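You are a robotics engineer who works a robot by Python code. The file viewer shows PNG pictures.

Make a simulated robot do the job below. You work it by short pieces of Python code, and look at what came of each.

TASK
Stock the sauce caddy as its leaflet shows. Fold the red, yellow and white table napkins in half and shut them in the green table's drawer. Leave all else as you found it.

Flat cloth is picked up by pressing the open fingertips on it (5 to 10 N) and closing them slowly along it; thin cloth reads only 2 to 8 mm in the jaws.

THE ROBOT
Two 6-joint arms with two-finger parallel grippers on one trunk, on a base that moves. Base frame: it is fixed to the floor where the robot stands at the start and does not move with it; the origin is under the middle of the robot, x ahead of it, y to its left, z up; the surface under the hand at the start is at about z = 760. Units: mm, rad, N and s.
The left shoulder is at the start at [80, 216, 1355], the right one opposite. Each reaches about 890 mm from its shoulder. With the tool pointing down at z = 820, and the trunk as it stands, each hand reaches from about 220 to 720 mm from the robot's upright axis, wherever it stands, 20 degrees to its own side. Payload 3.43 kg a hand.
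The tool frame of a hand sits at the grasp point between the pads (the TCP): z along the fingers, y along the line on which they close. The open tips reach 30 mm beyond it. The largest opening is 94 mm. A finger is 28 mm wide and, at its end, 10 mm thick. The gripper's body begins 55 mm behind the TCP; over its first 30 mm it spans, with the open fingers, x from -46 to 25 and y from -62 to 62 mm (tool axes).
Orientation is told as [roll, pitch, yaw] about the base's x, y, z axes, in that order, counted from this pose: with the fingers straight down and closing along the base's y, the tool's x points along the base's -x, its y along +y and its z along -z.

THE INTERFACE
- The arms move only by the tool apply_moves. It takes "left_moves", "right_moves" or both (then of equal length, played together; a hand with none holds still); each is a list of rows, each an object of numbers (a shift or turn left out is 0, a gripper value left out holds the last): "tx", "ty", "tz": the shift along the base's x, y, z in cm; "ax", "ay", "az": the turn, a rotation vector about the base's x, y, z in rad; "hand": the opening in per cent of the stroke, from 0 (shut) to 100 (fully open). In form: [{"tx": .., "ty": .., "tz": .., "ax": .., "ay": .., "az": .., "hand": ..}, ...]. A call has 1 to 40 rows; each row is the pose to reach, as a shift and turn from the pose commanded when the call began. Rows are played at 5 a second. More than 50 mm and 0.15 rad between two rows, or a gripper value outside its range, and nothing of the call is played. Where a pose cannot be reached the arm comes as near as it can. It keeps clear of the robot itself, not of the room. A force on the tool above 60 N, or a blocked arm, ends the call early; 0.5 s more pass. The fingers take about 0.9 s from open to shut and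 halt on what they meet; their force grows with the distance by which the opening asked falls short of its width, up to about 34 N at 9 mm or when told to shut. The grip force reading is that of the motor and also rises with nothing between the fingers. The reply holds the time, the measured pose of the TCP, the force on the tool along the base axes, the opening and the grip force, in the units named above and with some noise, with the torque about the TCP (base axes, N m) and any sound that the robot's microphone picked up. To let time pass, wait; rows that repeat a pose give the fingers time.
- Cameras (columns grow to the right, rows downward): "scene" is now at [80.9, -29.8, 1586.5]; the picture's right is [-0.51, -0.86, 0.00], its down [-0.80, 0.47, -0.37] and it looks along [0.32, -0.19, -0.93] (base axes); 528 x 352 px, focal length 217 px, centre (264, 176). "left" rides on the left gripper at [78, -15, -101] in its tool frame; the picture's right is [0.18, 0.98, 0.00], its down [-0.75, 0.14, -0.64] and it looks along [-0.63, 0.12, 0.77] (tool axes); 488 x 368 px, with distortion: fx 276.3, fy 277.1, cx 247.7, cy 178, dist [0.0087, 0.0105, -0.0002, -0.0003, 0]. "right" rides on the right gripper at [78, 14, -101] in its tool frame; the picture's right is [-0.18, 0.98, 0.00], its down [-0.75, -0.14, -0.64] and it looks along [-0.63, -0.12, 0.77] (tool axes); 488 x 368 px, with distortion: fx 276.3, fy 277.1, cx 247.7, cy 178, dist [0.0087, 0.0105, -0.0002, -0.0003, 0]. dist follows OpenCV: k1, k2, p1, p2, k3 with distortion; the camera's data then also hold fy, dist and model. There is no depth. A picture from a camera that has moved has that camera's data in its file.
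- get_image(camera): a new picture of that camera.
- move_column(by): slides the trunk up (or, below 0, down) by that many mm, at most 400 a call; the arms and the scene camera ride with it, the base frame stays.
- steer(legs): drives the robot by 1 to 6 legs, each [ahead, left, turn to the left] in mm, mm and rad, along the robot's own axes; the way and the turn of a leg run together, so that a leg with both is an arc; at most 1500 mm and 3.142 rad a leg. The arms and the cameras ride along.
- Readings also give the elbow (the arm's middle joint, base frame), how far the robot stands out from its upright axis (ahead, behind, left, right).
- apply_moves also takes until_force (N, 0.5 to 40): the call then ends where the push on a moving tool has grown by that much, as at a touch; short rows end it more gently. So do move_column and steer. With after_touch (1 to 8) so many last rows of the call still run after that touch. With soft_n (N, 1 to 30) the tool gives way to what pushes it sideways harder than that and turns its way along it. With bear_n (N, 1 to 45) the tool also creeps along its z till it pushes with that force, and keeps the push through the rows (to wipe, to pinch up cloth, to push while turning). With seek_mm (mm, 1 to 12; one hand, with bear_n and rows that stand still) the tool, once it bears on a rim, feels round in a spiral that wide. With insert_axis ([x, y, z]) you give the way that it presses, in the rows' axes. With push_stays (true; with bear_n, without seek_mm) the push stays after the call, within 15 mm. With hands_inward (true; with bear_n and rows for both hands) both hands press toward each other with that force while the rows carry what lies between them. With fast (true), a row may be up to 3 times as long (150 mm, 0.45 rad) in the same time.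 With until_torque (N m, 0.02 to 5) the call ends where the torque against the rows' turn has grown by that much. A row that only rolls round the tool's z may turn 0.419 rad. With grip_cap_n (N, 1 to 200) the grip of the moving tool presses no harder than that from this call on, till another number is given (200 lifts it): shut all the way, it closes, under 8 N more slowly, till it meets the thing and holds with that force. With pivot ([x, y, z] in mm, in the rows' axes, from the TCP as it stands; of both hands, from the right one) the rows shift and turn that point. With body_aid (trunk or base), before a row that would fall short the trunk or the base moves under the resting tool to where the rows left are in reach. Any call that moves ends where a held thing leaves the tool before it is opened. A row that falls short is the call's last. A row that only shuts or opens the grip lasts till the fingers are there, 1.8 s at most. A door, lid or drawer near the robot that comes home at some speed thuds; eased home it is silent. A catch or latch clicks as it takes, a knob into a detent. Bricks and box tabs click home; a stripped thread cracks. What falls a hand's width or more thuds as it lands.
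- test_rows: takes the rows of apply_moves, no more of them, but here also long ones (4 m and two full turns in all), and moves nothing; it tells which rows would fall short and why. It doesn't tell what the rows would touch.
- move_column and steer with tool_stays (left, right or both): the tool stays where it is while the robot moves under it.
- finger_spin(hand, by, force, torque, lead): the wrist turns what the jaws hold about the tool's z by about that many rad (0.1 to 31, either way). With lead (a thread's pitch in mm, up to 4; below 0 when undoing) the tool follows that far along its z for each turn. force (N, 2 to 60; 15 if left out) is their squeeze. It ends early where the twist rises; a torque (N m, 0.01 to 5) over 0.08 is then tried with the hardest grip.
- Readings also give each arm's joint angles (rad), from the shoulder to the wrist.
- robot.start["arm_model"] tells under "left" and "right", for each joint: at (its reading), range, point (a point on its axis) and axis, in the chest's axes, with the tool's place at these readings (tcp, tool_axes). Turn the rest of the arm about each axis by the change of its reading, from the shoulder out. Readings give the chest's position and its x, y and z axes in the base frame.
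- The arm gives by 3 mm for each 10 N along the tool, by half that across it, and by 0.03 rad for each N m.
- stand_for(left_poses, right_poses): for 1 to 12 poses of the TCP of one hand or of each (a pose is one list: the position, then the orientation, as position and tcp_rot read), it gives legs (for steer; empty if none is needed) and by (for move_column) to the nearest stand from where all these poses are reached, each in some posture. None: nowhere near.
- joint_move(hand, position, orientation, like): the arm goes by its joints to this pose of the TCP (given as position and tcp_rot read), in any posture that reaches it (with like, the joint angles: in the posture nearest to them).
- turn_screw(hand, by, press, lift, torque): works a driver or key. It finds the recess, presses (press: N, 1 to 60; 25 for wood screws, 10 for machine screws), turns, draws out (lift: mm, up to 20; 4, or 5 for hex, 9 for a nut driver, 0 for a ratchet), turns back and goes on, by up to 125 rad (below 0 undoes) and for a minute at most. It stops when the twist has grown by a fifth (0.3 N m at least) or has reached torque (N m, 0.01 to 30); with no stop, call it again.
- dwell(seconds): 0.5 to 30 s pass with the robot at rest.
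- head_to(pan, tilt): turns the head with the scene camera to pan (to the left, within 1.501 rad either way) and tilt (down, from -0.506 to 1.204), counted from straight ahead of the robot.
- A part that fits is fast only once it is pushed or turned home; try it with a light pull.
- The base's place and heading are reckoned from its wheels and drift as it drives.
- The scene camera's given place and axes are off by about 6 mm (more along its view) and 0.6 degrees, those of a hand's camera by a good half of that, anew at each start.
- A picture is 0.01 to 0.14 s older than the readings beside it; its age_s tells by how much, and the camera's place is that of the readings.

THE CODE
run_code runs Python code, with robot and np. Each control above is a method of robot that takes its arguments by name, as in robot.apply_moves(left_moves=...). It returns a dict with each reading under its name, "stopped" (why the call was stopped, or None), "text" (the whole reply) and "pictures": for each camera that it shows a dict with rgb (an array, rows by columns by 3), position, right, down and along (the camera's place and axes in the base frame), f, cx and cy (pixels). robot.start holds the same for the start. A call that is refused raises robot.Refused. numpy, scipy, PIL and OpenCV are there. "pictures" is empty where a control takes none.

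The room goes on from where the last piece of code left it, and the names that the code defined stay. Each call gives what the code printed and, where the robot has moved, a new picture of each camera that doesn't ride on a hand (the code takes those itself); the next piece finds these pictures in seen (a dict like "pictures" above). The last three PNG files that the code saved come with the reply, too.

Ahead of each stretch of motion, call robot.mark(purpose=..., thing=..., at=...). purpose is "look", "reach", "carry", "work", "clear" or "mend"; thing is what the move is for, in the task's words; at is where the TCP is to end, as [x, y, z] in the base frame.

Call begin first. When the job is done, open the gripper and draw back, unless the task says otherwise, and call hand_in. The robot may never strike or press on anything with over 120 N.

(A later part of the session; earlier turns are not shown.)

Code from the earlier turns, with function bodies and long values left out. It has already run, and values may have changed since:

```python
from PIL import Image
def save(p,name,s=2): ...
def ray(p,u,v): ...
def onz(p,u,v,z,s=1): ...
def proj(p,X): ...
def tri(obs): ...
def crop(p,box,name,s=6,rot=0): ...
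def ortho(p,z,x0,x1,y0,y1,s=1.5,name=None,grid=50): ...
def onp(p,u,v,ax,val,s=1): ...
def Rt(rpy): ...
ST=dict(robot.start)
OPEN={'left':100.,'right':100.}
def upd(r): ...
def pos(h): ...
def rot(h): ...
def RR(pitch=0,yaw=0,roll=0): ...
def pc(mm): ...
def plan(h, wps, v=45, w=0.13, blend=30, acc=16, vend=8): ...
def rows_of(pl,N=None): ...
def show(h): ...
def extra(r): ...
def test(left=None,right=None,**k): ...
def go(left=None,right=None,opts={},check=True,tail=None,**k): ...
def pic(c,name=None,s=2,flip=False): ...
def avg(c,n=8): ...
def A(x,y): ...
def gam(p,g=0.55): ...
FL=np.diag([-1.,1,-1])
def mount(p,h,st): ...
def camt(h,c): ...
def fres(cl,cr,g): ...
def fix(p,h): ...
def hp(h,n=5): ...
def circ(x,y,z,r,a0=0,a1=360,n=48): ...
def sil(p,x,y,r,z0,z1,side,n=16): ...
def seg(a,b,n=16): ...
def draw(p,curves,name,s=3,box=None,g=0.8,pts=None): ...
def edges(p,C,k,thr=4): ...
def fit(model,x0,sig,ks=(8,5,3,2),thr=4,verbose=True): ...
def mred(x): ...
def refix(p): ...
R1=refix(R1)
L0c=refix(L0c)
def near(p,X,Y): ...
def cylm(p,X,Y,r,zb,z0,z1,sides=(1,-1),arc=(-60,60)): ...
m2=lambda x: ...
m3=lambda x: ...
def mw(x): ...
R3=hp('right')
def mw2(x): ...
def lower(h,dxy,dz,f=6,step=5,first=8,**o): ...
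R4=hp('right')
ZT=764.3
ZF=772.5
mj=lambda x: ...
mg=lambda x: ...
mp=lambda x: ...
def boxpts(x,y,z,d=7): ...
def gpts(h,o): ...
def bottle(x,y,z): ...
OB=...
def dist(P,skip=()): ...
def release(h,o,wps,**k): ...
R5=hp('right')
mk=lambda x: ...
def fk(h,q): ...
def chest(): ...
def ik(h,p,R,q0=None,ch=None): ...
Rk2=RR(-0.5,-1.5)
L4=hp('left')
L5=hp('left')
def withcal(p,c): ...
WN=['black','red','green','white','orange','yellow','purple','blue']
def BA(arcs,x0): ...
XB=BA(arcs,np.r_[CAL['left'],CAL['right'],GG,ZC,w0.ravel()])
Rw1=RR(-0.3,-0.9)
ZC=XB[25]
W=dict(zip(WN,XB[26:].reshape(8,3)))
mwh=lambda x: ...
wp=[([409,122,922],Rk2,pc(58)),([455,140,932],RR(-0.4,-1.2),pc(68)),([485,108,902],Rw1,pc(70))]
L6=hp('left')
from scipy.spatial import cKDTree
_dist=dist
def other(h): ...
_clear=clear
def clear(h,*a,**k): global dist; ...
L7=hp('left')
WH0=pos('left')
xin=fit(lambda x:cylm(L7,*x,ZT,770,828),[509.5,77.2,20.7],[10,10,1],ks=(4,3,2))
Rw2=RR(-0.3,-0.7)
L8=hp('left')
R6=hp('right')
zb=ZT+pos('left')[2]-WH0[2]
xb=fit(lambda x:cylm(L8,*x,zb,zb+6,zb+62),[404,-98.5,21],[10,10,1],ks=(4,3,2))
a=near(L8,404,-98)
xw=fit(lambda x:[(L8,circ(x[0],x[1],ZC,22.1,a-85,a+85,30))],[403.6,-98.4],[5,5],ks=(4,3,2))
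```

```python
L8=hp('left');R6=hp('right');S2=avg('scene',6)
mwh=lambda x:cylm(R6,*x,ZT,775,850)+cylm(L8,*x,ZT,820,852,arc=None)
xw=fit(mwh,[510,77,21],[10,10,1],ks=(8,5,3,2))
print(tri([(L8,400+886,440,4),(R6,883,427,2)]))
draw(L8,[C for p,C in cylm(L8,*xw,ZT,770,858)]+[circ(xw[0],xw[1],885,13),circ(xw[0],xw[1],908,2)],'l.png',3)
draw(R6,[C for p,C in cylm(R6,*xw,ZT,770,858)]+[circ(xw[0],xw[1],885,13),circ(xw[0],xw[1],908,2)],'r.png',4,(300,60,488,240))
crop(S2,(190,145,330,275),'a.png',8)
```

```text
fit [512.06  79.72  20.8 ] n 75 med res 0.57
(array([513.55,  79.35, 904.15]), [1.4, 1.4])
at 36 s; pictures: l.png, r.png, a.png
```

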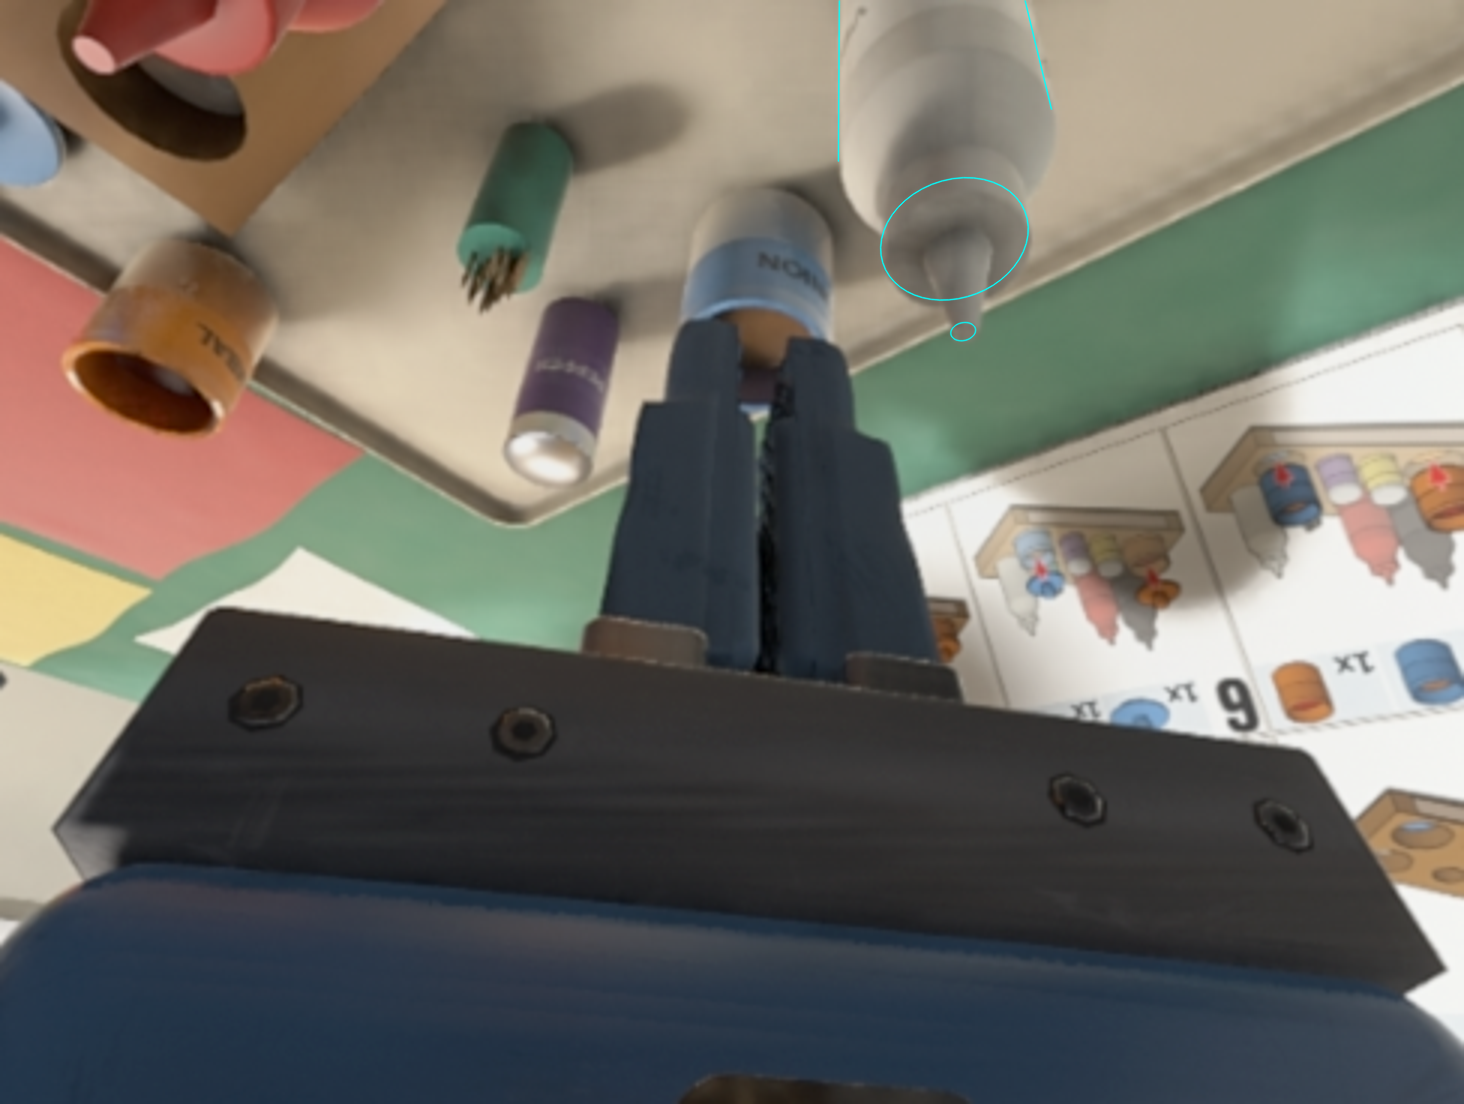

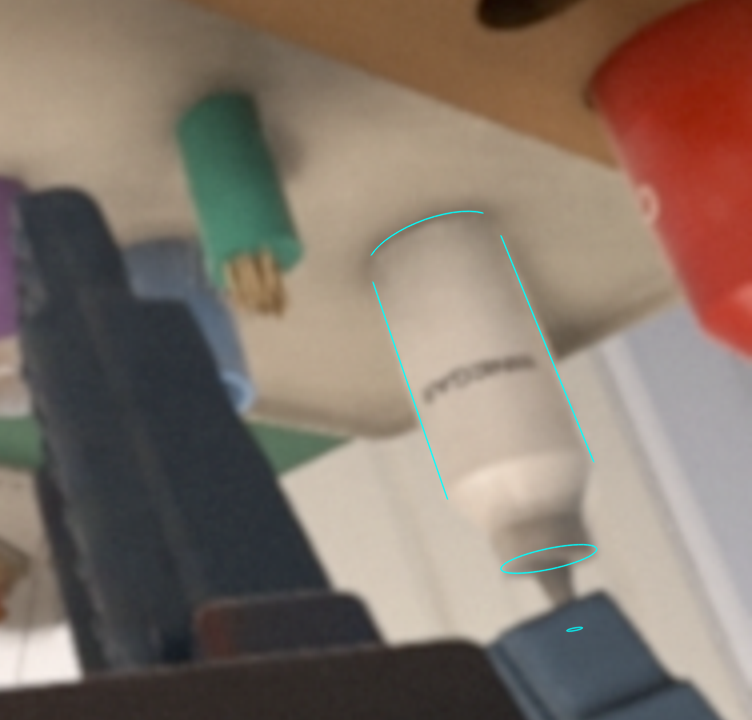

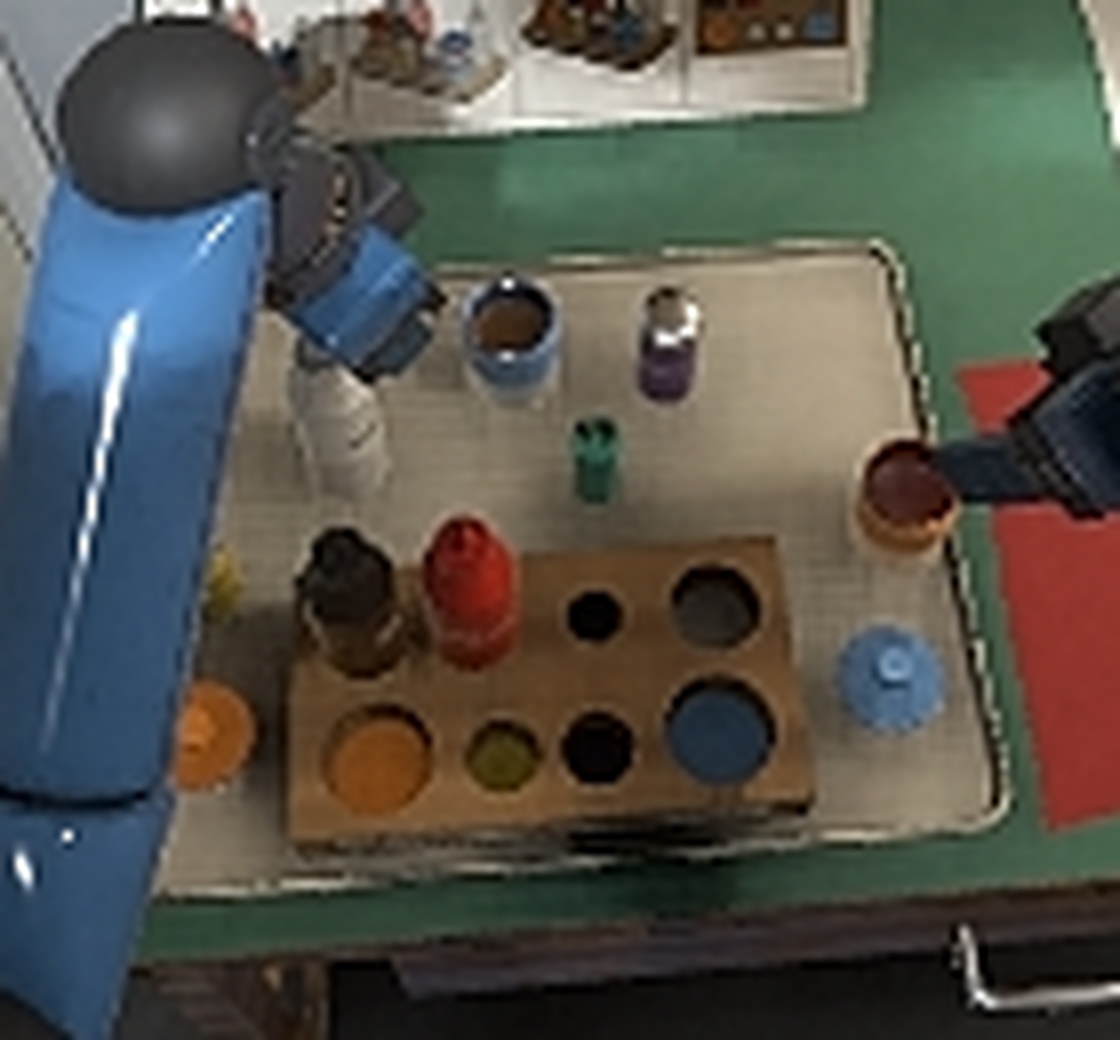

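```python
OB['white']=bottle(513,79.5,ZT-1)
OPEN['left']=pc(6)
Rw1=RR(-0.42,-0.9)
wp=[([498,72,955],RR(-0.33,-0.88),pc(55)),([500,95,925],RR(-0.4,-0.9),pc(70)),([506,88,875],Rw1,pc(66)),([512.7,79.7,853],Rw1,pc(58))]
clear('left',wp,blend=25)
robot.mark(purpose='mend',thing='white vinegar bottle',at=[512.7,79.7,853])
go(left=wp,v=22,blend=25,tail=0,opts=dict(grip_cap_n=32))
L7=hp('left');WH0=pos('left')
xin=fit(lambda x:cylm(L7,*x,ZT,770,825),[512.7,79.7,20.7],[10,10,1],ks=(4,3,2))
draw(L7,[C for p,C in cylm(L7,*xin,ZT,770,858)],'l.png',2)
```

```text
body-white 2 at [513.  80. 853.]; finger-white 5 at [497.  57. 946.]
left pos [512.9, 79.2, 853.1] rot [0.0, -0.415, -0.897] F [-0.2, -1.3, 2.7] open 41.4 grip 34.2 t 39.2
  >> None | left joints allow a turn about the tool's z of: [2.269, -3.665]
fit [513.09  79.08  20.78] n 50 med res 0.5
at 39 s; pictures: scene, l.png
```

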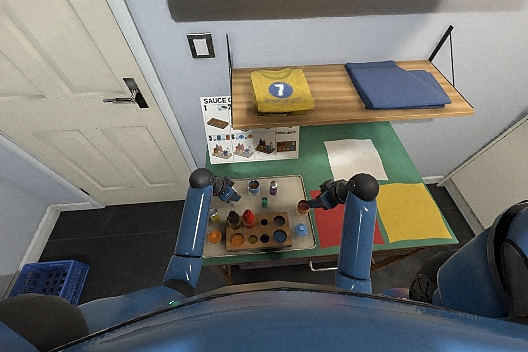

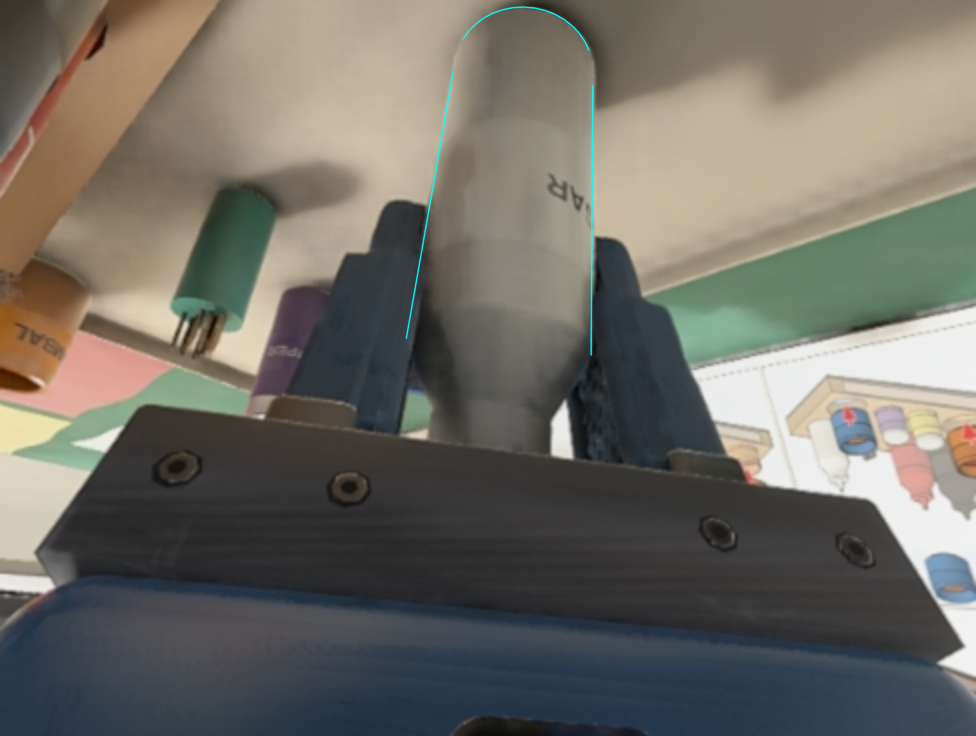

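```python
robot.mark(purpose='carry',thing='white vinegar bottle',at=[403.6,-98.4,862])
go(left=[([512.9,79.2,868],Rw1)],v=6,acc=4)
a=hp('left',3);b=hp('left',8)
Image.fromarray(np.hstack([q['rgb'][:240,170:350] for q in (L7,a,b)])).resize((1620,720),Image.BICUBIC).save('l.png')
```

```text
left pos [513.0, 79.7, 867.2] rot [0.0, -0.426, -0.906] F [1.2, -1.0, -0.5] open 41.4 grip 33.6 t 40.4
  >> None | left joints allow a turn about the tool's z of: [2.269, -3.665]
at 40 s; pictures: scene, l.png
```

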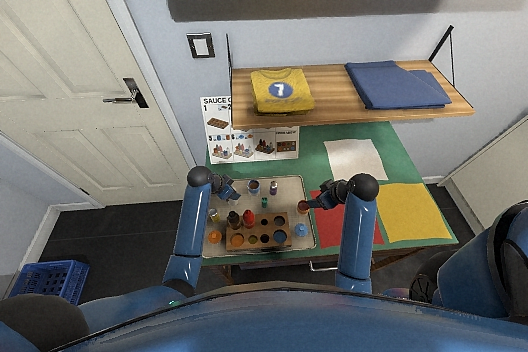

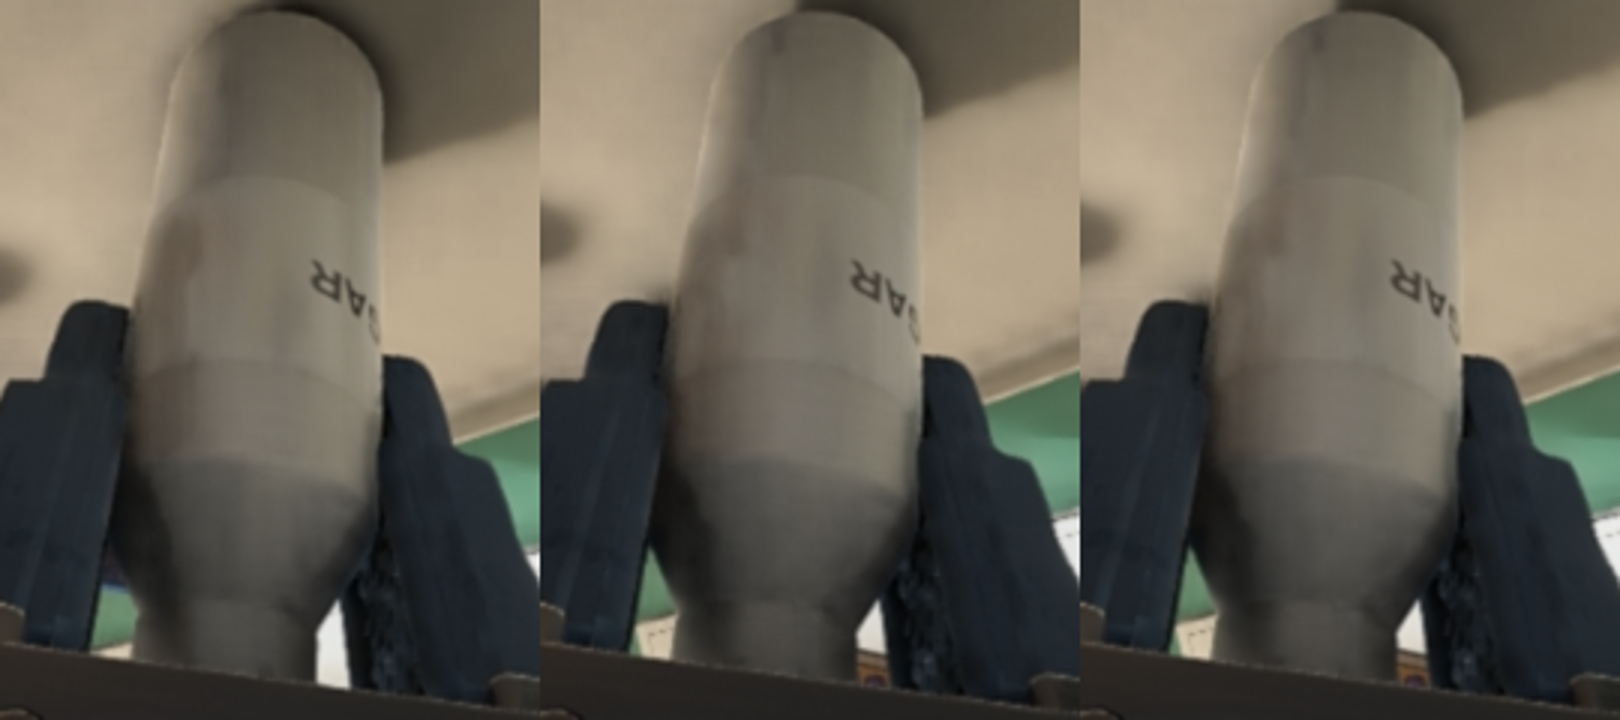

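```python
Rw2=RR(-0.42,-0.7)
wp=[([510,68,935],Rw1),([432,-68,938],Rw2),([403.5,-98.2,920],Rw2),([403.5,-98.2,898],Rw2)]
clear('left',wp,skip=('white','caddy','table'),held=(21,89),blend=40,lim=35)
go(left=wp,blend=40,v=30,acc=8)
L8=hp('left');R6=hp('right')
zb=ZT+pos('left')[2]-WH0[2]
xb=fit(lambda x:cylm(L8,*x,zb,zb+6,zb+60),[404,-98.5,21],[10,10,1],ks=(4,3,2))
xb2=fit(lambda x:cylm(R6,*x,zb,zb+6,zb+50),[404,-98.5,21],[10,10,1],ks=(4,3,2))
draw(L8,[circ(*W['white'][:2],ZC,22.1)]+[C for p,C in cylm(L8,*xb,zb,zb+6,zb+62)],'l.png',4,(100,0,420,200))
draw(R6,[circ(*W['white'][:2],ZC,22.1)]+[C for p,C in cylm(R6,*xb,zb,zb+6,zb+62)],'r.png',4,(250,0,488,200))
```

```text
held-green 16 at [455. -28. 937.]; held-red 24 at [465. -11. 937.]; body-black 30 at [513.  80. 867.]
left pos [403.8, -98.9, 898.0] rot [0.0, -0.417, -0.698] F [0.9, 0.2, 0.4] open 41.4 grip 34.5 t 43.2
  >> None | left joints allow a turn about the tool's z of: [2.967, -2.793]
fit [404.89 -99.42  21.5 ] n 49 med res 0.25
fit [403.95 -95.07  21.51] n 51 med res 0.15
at 43 s; pictures: scene, l.png, r.png
```

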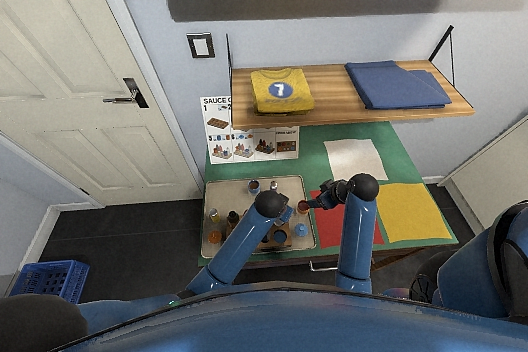

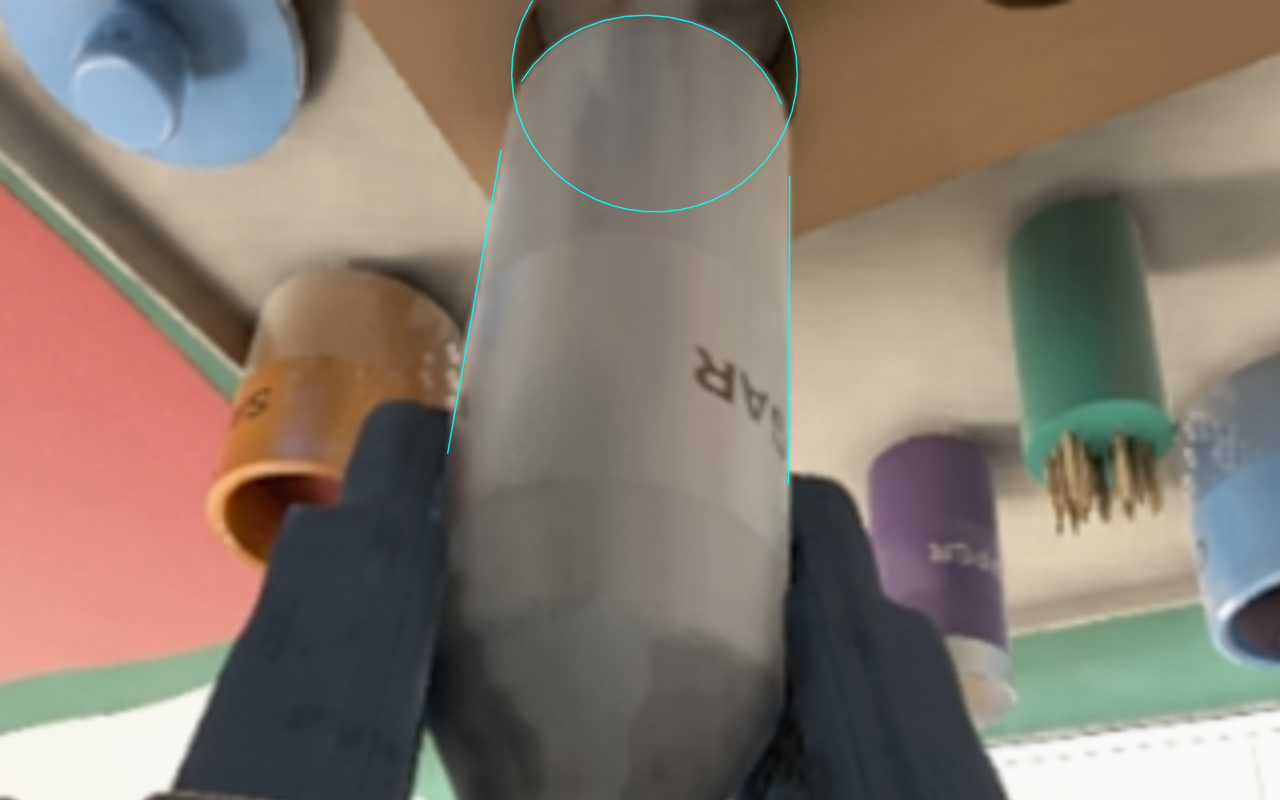

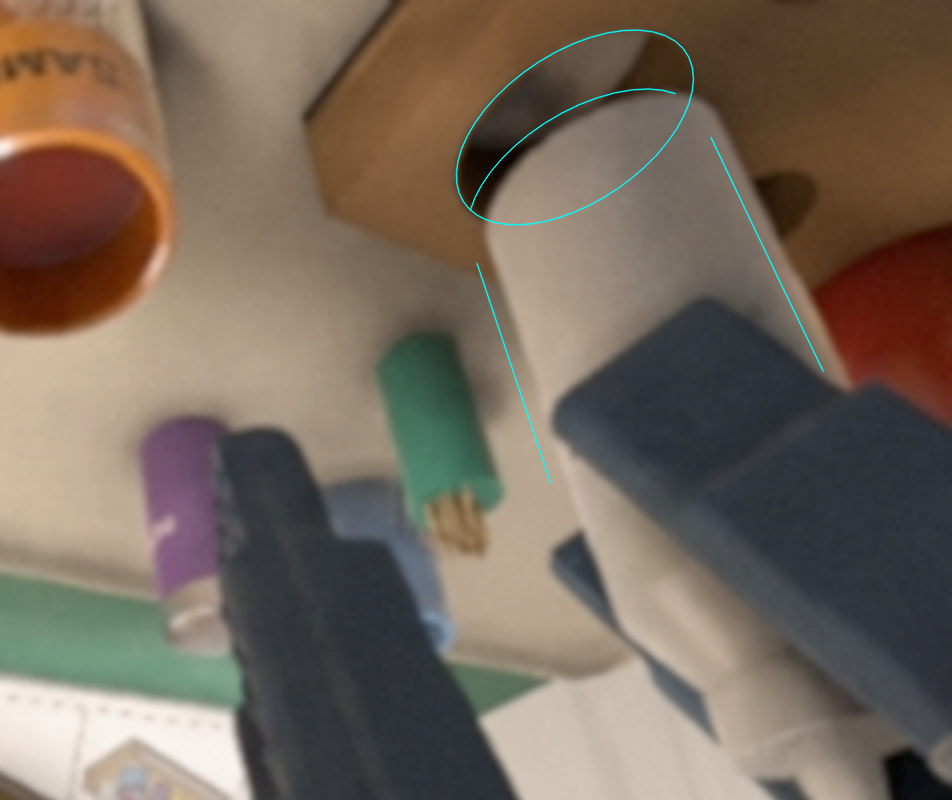

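```python
lower('left',(0.5,-0.5),-42,first=5)
print('bottom z',pos('left')[2]-WH0[2]+ZT)
L9=hp('left');save(gam(L9,.8),'l.png',2)
```

```text
left pos [404.6, -99.1, 861.1] rot [0.0, -0.415, -0.698] F [-0.5, -0.3, 1.0] open 41.4 grip 33.7 t 45.6
  >> stopped in row 9 (left hand): the force on the tool changed by as much as was asked; the commanded pose now lies on the row's line, as far along as the tool got | left joints allow a turn about the tool's z of: [2.967, -2.793] / stopped in row 9 (left hand): the force on the tool changed by as much as was asked; the commanded pose now lies on the row's line, as far along as the tool got
bottom z 772.3
at 46 s; pictures: scene, l.png
```

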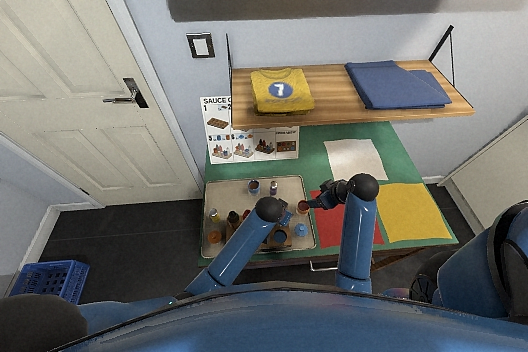

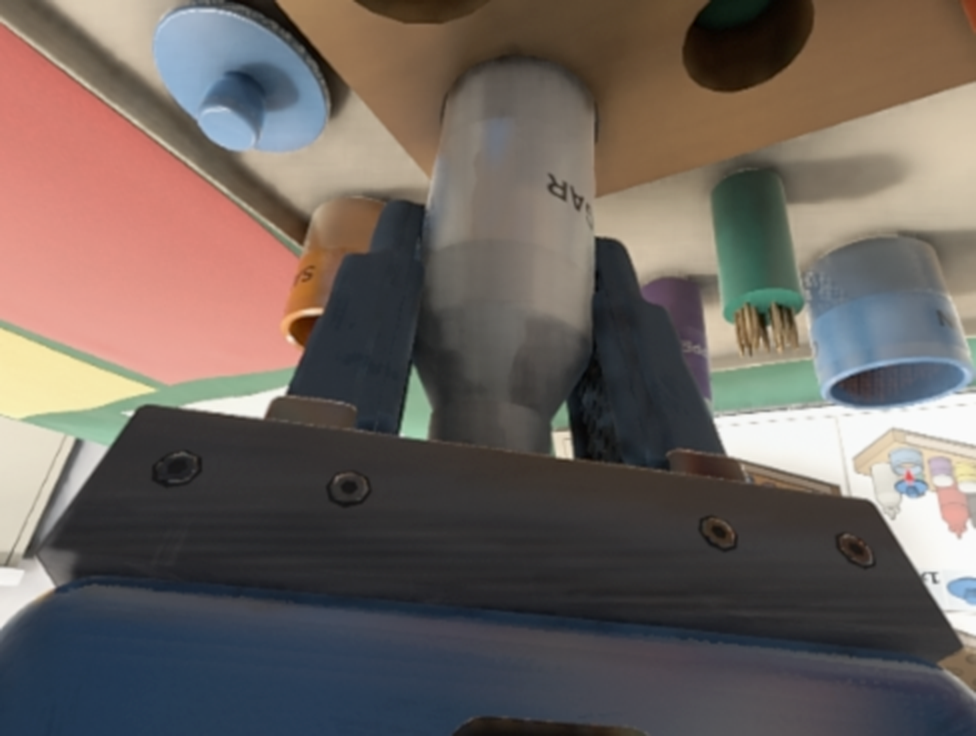

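```python
OB['white']=bottle(403.8,-98.5,ZF);OB['red']=bottle(406,20.2,ZF)
def cl1(h,p,R,o,skip):
    Rw=R.as_matrix()@FL;b=(999,'')
    for n,P in gpts(h,o).items():
        for k,v in _dist(P@Rw.T+np.array(p),skip).items():
            if v<b[0]: b=(round(v),n+'-'+k)
    return b
for pitch,dz in((0.1,16),(0.25,15),(0.4,12),(0.6,8),(0.8,6)):
    print('pitch',pitch,'TCP over top',dz)
    print('  place',[(y,)+cl1('left',[404.8,-39.1,824.3+dz],RR(-pitch,y),32,('green','caddy')) for y in(-1.57,-.8,-.4,0,.4)])
    print('  pick ',[(y,)+cl1('left',[489,-47.5,816+dz],RR(-pitch,y),40,('green',)) for y in(-1.8,-1.57,-1.2,-.8,-.4,0,.4)])
for z in(840,900,930):print([ik('left',[405,-39,z],RR(-p,0))[0][5].round(2) for p in(.1,.25,.4)])
```

```text
pitch 0.1 TCP over top 16
  place [(-1.57, -4, 'cam-black'), (-0.8, -3, 'body-white'), (-0.4, -2, 'body-red'), (0, 0, 'body-white'), (0.4, -3, 'body-white')]
  pick  [(-1.8, 17, 'finger-caddy'), (-1.57, 18, 'finger-caddy'), (-1.2, 9, 'cam-red'), (-0.8, -2, 'cam-red'), (-0.4, 14, 'cam-red'), (0, 7, 'cam-white'), (0.4, -2, 'cam-white')]
pitch 0.25 TCP over top 15
  place [(-1.57, -3, 'cam-red'), (-0.8, -9, 'body-red'), (-0.4, -5, 'body-red'), (0, 0, 'body-white'), (0.4, -6, 'body-white')]
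  pick  [(-1.8, 17, 'finger-caddy'), (-1.57, 18, 'finger-caddy'), (-1.2, 1, 'cam-red'), (-0.8, -6, 'cam-red'), (-0.4, 8, 'cam-red'), (0, 1, 'cam-white'), (0.4, -4, 'cam-white')]
pitch 0.4 TCP over top 12
  place [(-1.57, -6, 'cam-black'), (-0.8, -7, 'body-red'), (-0.4, -6, 'body-red'), (0, -1, 'body-red'), (0.4, -6, 'body-white')]
  pick  [(-1.8, 16, 'finger-caddy'), (-1.57, 12, 'body-red'), (-1.2, -6, 'cam-black'), (-0.8, -3, 'cam-red'), (-0.4, 3, 'cam-red'), (0, -1, 'cam-white'), (0.4, -4, 'cam-white')]
pitch 0.6 TCP over top 8
  place [(-1.57, -14, 'cam-black'), (-0.8, -9, 'finger-red'), (-0.4, -5, 'body-red'), (0, 1, 'body-white'), (0.4, -6, 'body-white')]
  pick  [(-1.8, 15, 'finger-caddy'), (-1.57, 8, 'body-red'), (-1.2, -19, 'cam-black'), (-0.8, -18, 'cam-red'), (-0.4, -1, 'body-red'), (0, -8, 'body-white'), (0.4, -15, 'cam-white')]
pitch 0.8 TCP over top 6
  place [(-1.57, -19, 'cam-black'), (-0.8, -11, 'body-red'), (-0.4, -6, 'body-red'), (0, 3, 'body-white'), (0.4, -6, 'body-white')]
  pick  [(-1.8, 14, 'finger-bjar'), (-1.57, 4, 'body-red'), (-1.2, -20, 'cam-black'), (-0.8, -20, 'cam-red'), (-0.4, -6, 'body-red'), (0, -11, 'body-white'), (0.4, -19, 'cam-white')]
[np.float64(-1.75), np.float64(-1.64), np.float64(-1.52)]
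[np.float64(-1.93), np.float64(-1.82), np.float64(-1.7)]
[np.float64(-2.02), np.float64(-1.91), np.float64(-1.79)]
at 46 s; pictures: none, as the robot has not moved
```

```python
print([(y,)+cl1('left',[489,-47.5,834],RR(-0.1,y),40,('green',)) for y in(-.4,-.3,-.2,-.1)])
print([(y,)+cl1('left',[404.8,-39.1,842.3],RR(-0.1,y),32,('green','caddy')) for y in(-.2,-.1,0,.1)])
Rg=RR(-0.1,-0.25)
wp=[([398,-94,950],RR(-0.38,-0.62),pc(56)),([478,-47,945],RR(-0.2,-0.3),pc(50)),([486,-47,878],Rg,pc(46))]
clear('left',wp+[([489,-47.5,834],Rg,pc(40))],start=(pos('left'),Rw2,pc(56)),blend=30)
robot.mark(purpose='reach',thing='green toothpick holder',at=[489,-47.5,834])
release('left',56,wp,blend=30,v=38)
L10=hp('left')
xg=fit(lambda x:cylm(L10,*x,ZT,770,810),[489,-47.5,12],[10,10,1],ks=(5,3,2))
mg=lambda x:sum([cylm(p,x[0],x[1],x[2],x[3],770,808) for p in (L0c,L8,L9,L10,R3,R4)],[])
xg2=fit(mg,[489,-47.5,12,ZT],[10,10,3,5],ks=(4,3,2))
xt=fit(lambda x:[(p,circ(xg2[0],xg2[1],x[0],xg2[2],near(p,489,-47)-70,near(p,489,-47)+70,20)) for p in (L8,L9,L10)],[816],[5],ks=(5,3,2))
draw(L10,[C for p,C in cylm(L10,*xg2,770,810)]+[circ(xg2[0],xg2[1],xt[0],xg2[2])],'l.png',3)
```

```text
[(-0.4, 16, 'cam-red'), (-0.3, 23, 'cam-red'), (-0.2, 22, 'cam-white'), (-0.1, 15, 'cam-white')]
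[(-0.2, 0, 'body-red'), (-0.1, 1, 'body-red'), (0, 2, 'body-white'), (0.1, 1, 'body-white')]
finger-white -1 at [421. -80. 949.]; body-white 1 at [405. -99. 861.]; finger-green 8 at [489. -48. 834.]
left pos [485.1, -47.1, 877.9] rot [0.003, -0.103, -0.246] F [0.5, 1.0, 1.3] open 47.4 grip 0.0 t 48.6
  >> None | left joints allow a turn about the tool's z of: [3.316, -2.618]
fit [489.18 -47.97  12.09] n 51 med res 0.27
fit [488.56 -48.23  11.81 765.37] n 283 med res 0.3
fit [817.22] n 57 med res 0.34
at 49 s; pictures: scene, l.png
```

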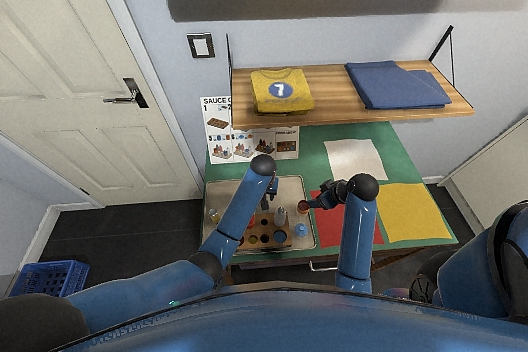

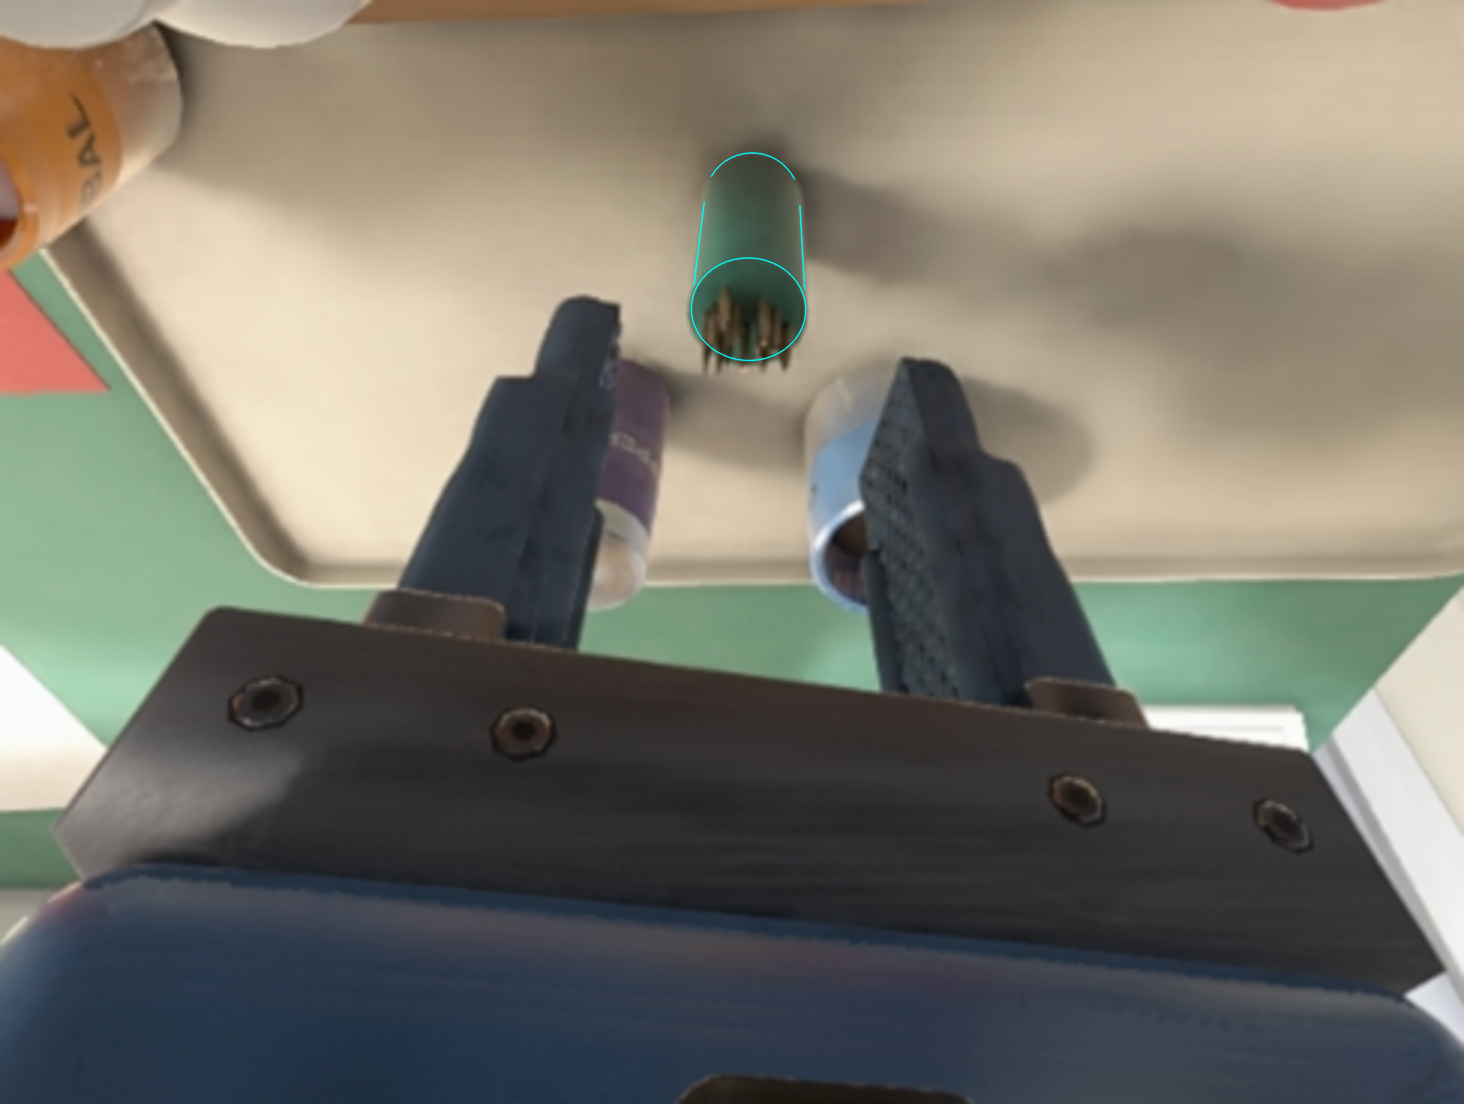

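```python
def fwd(yaw): return np.array([np.cos(yaw),np.sin(yaw),0])
g=np.array([488.8,-48.1,834.5])-2*fwd(-0.25)
go(left=[(g+[0,0,12],Rg,pc(42)),(g,Rg,pc(38))],v=25,tail=0,opts=dict(grip_cap_n=25))
L11=hp('left');G0=pos('left');R7=hp('right')
xin=fit(lambda x:cylm(L11,*x,765.3,768,800),[488.8,-48.1,12],[10,10,1],ks=(4,3,2))
draw(L11,[C for p,C in cylm(L11,*xin,765.3,768,800)],'l.png',2)
draw(R7,[C for p,C in cylm(R7,403.7,-98.5,21,ZC,ZC,868)],'r.png',2)
```

```text
left pos [486.8, -47.2, 834.2] rot [0.0, -0.099, -0.253] F [-0.8, -0.4, 0.5] open 23.8 grip 21.0 t 51.1
  >> None | left joints allow a turn about the tool's z of: [3.316, -2.618]
fit [488.67 -47.52  11.92] n 51 med res 0.45
at 51 s; pictures: scene, l.png, r.png
```

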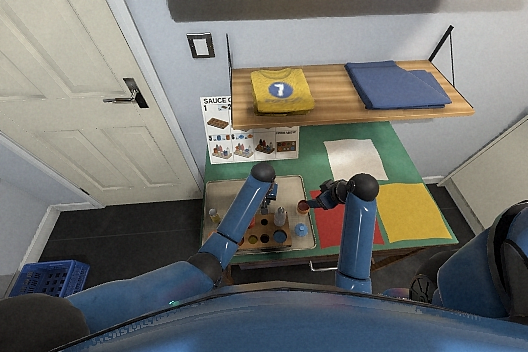

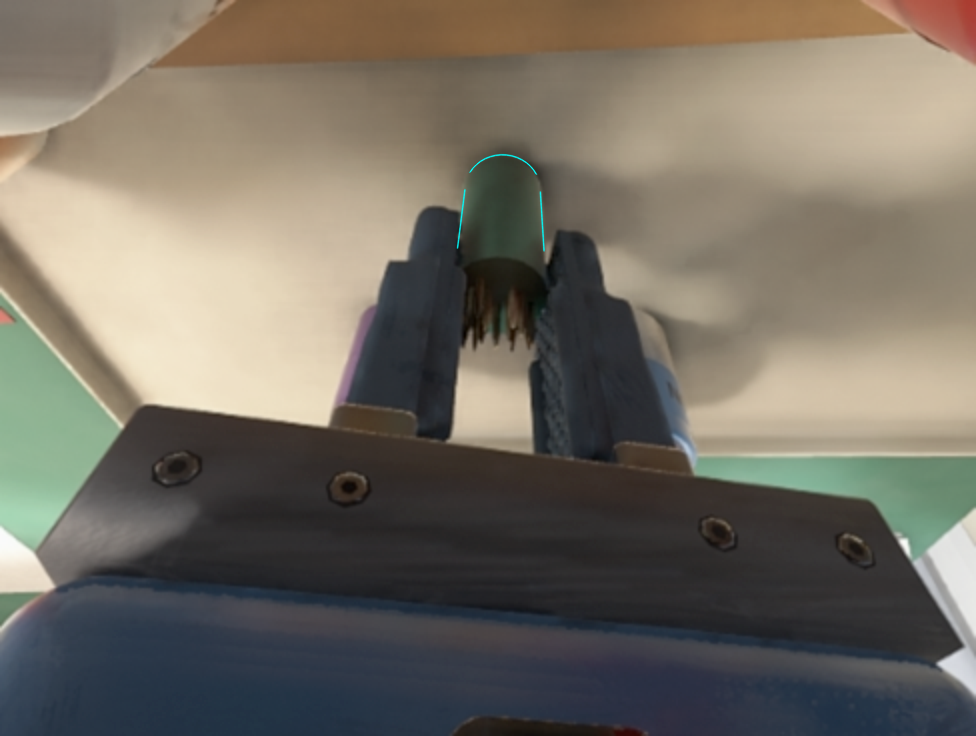

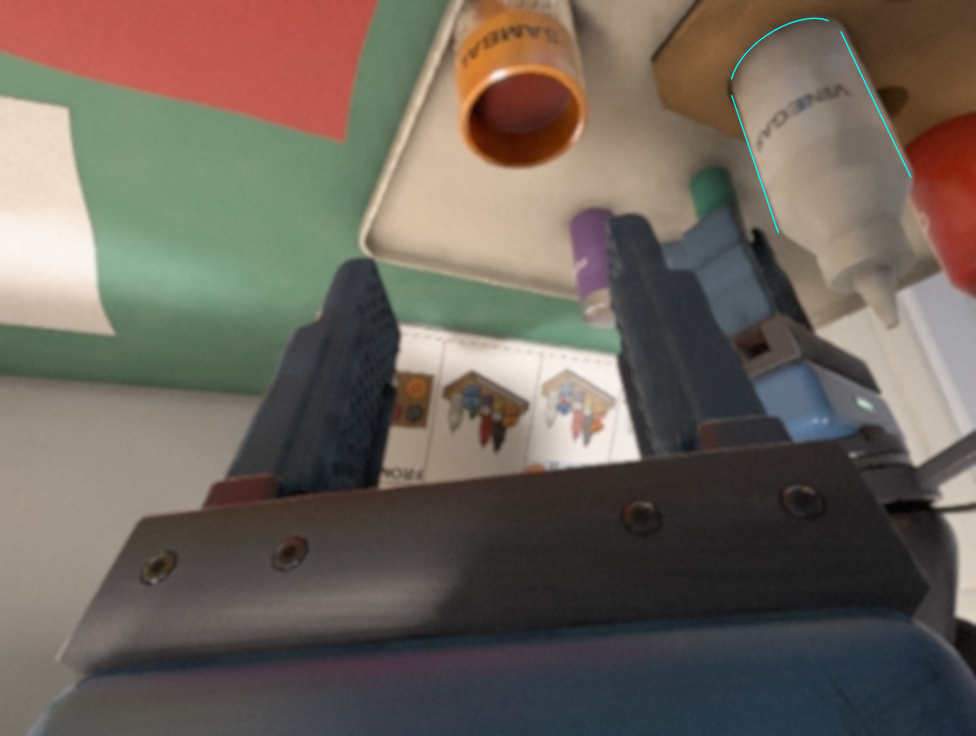

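```python
Rg2=RR(-0.1,0)
wp=[([484,-46,886],RR(-0.1,-0.18)),([404,-39.1,890],Rg2),([403,-39.1,873],Rg2)]
clear('left',wp,skip=('green','table'),held=(12,69),blend=22)
robot.mark(purpose='carry',thing='green toothpick holder',at=[403,-39.1,842])
go(left=wp,blend=22,v=28,acc=10)
L12=hp('left')
zb=765.3+pos('left')[2]-G0[2]
xb=fit(lambda x:cylm(L12,*x,zb,zb+3,zb+35),[405,-39,12],[10,10,1],ks=(4,3,2))
a=near(L12,405,-39)
xw=fit(lambda x:[(L12,circ(x[0],x[1],ZC,13.6,a-75,a+75,24))],W['green'][:2],[5,5],ks=(3,2))
draw(L12,[circ(xw[0],xw[1],ZC,13.6)]+[C for p,C in cylm(L12,*xb,zb,zb+3,zb+35)],'l.png',3)
```

```text
held-caddy 10 at [403. -39. 873.]; body-red 12 at [403. -39. 873.]; body-white 12 at [403. -39. 873.]; finger-red 13 at [403. -39. 873.]; finger-white 13 at [403. -39. 873.]
left pos [402.5, -39.0, 873.1] rot [-0.002, -0.103, -0.002] F [-1.1, 0.1, 0.1] open 23.8 grip 20.4 t 53.1
  >> None | left joints allow a turn about the tool's z of: [3.665, -2.269]
fit [404.57 -39.08  11.67] n 51 med res 0.26
fit [405.16 -39.33] n 26 med res 0.05
at 53 s; pictures: scene, l.png
```

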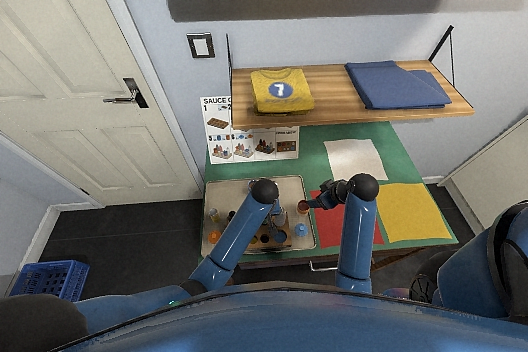

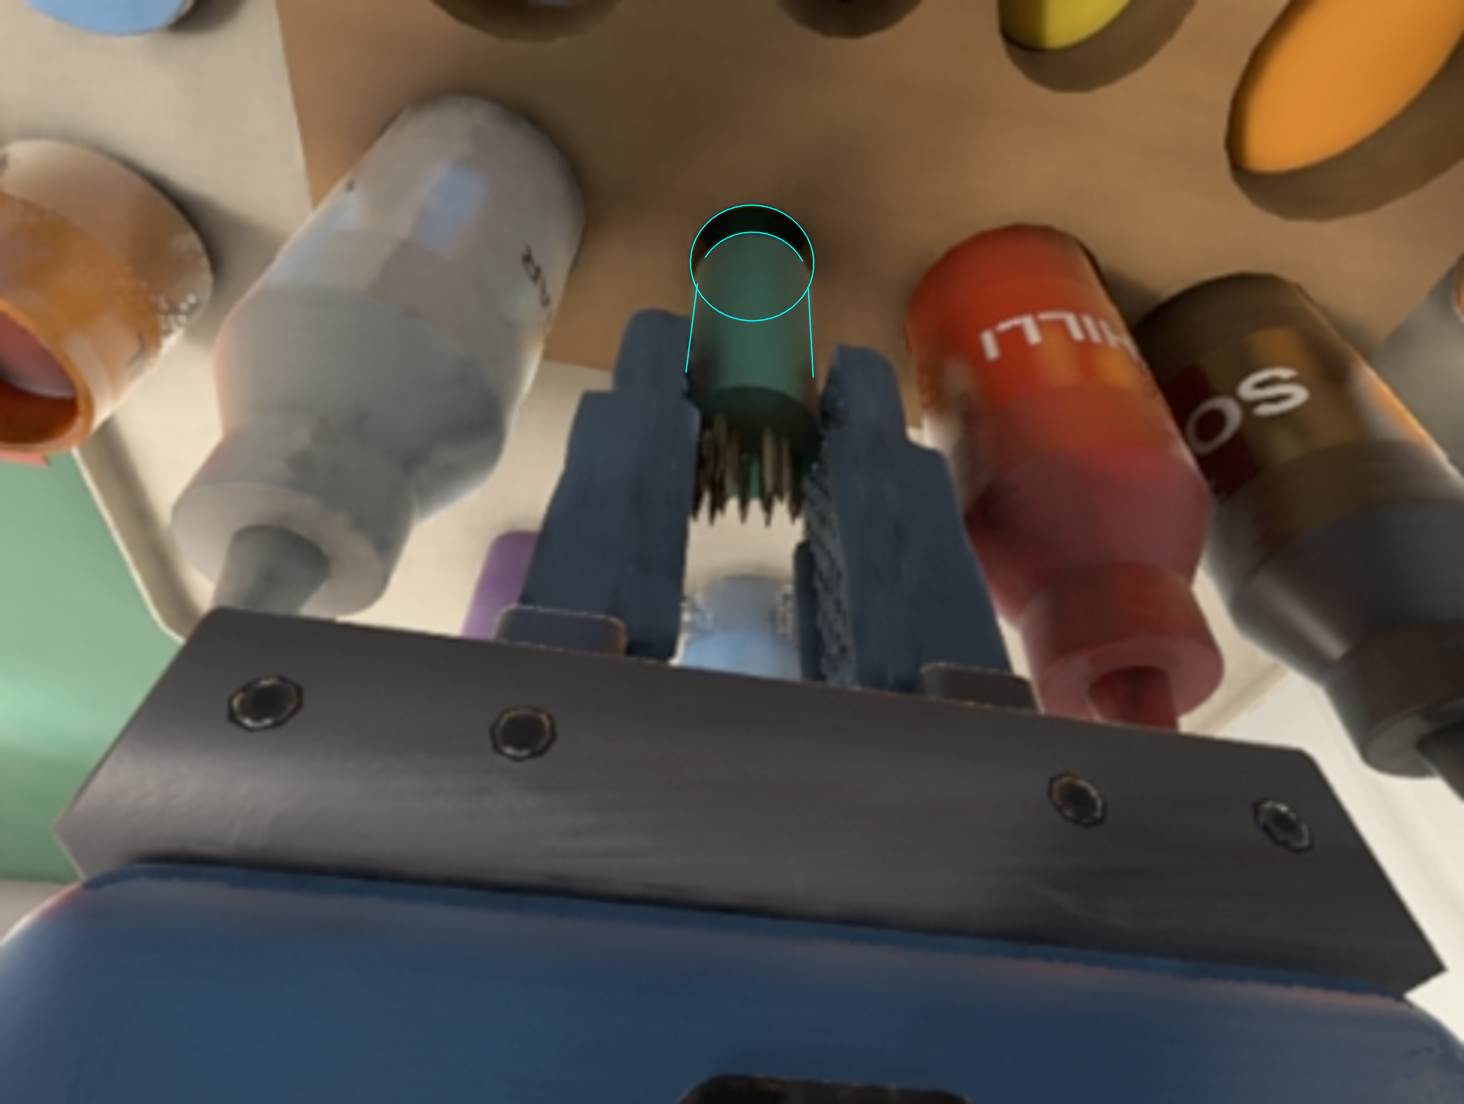

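```python
lower('left',(0.6,-0.2),-33,first=5,f=5,step=4)
print('rise vs pick',pos('left')[2]-G0[2])
L13=hp('left');save(gam(L13,.8),'l.png',2)
```

```text
left pos [403.6, -39.6, 842.0] rot [-0.002, -0.103, -0.002] F [0.0, -1.5, 2.3] open 23.8 grip 20.5 t 55.7
  >> stopped in row 9 (left hand): the force on the tool changed by as much as was asked; the commanded pose now lies on the row's line, as far along as the tool got | left joints allow a turn about the tool's z of: [3.665, -2.269] / stopped in row 9 (left hand): the force on the tool changed by as much as was asked; the commanded pose now lies on the row's line, as far along as the tool got
rise vs pick 7.7999999999999545
at 56 s; pictures: scene, l.png
```

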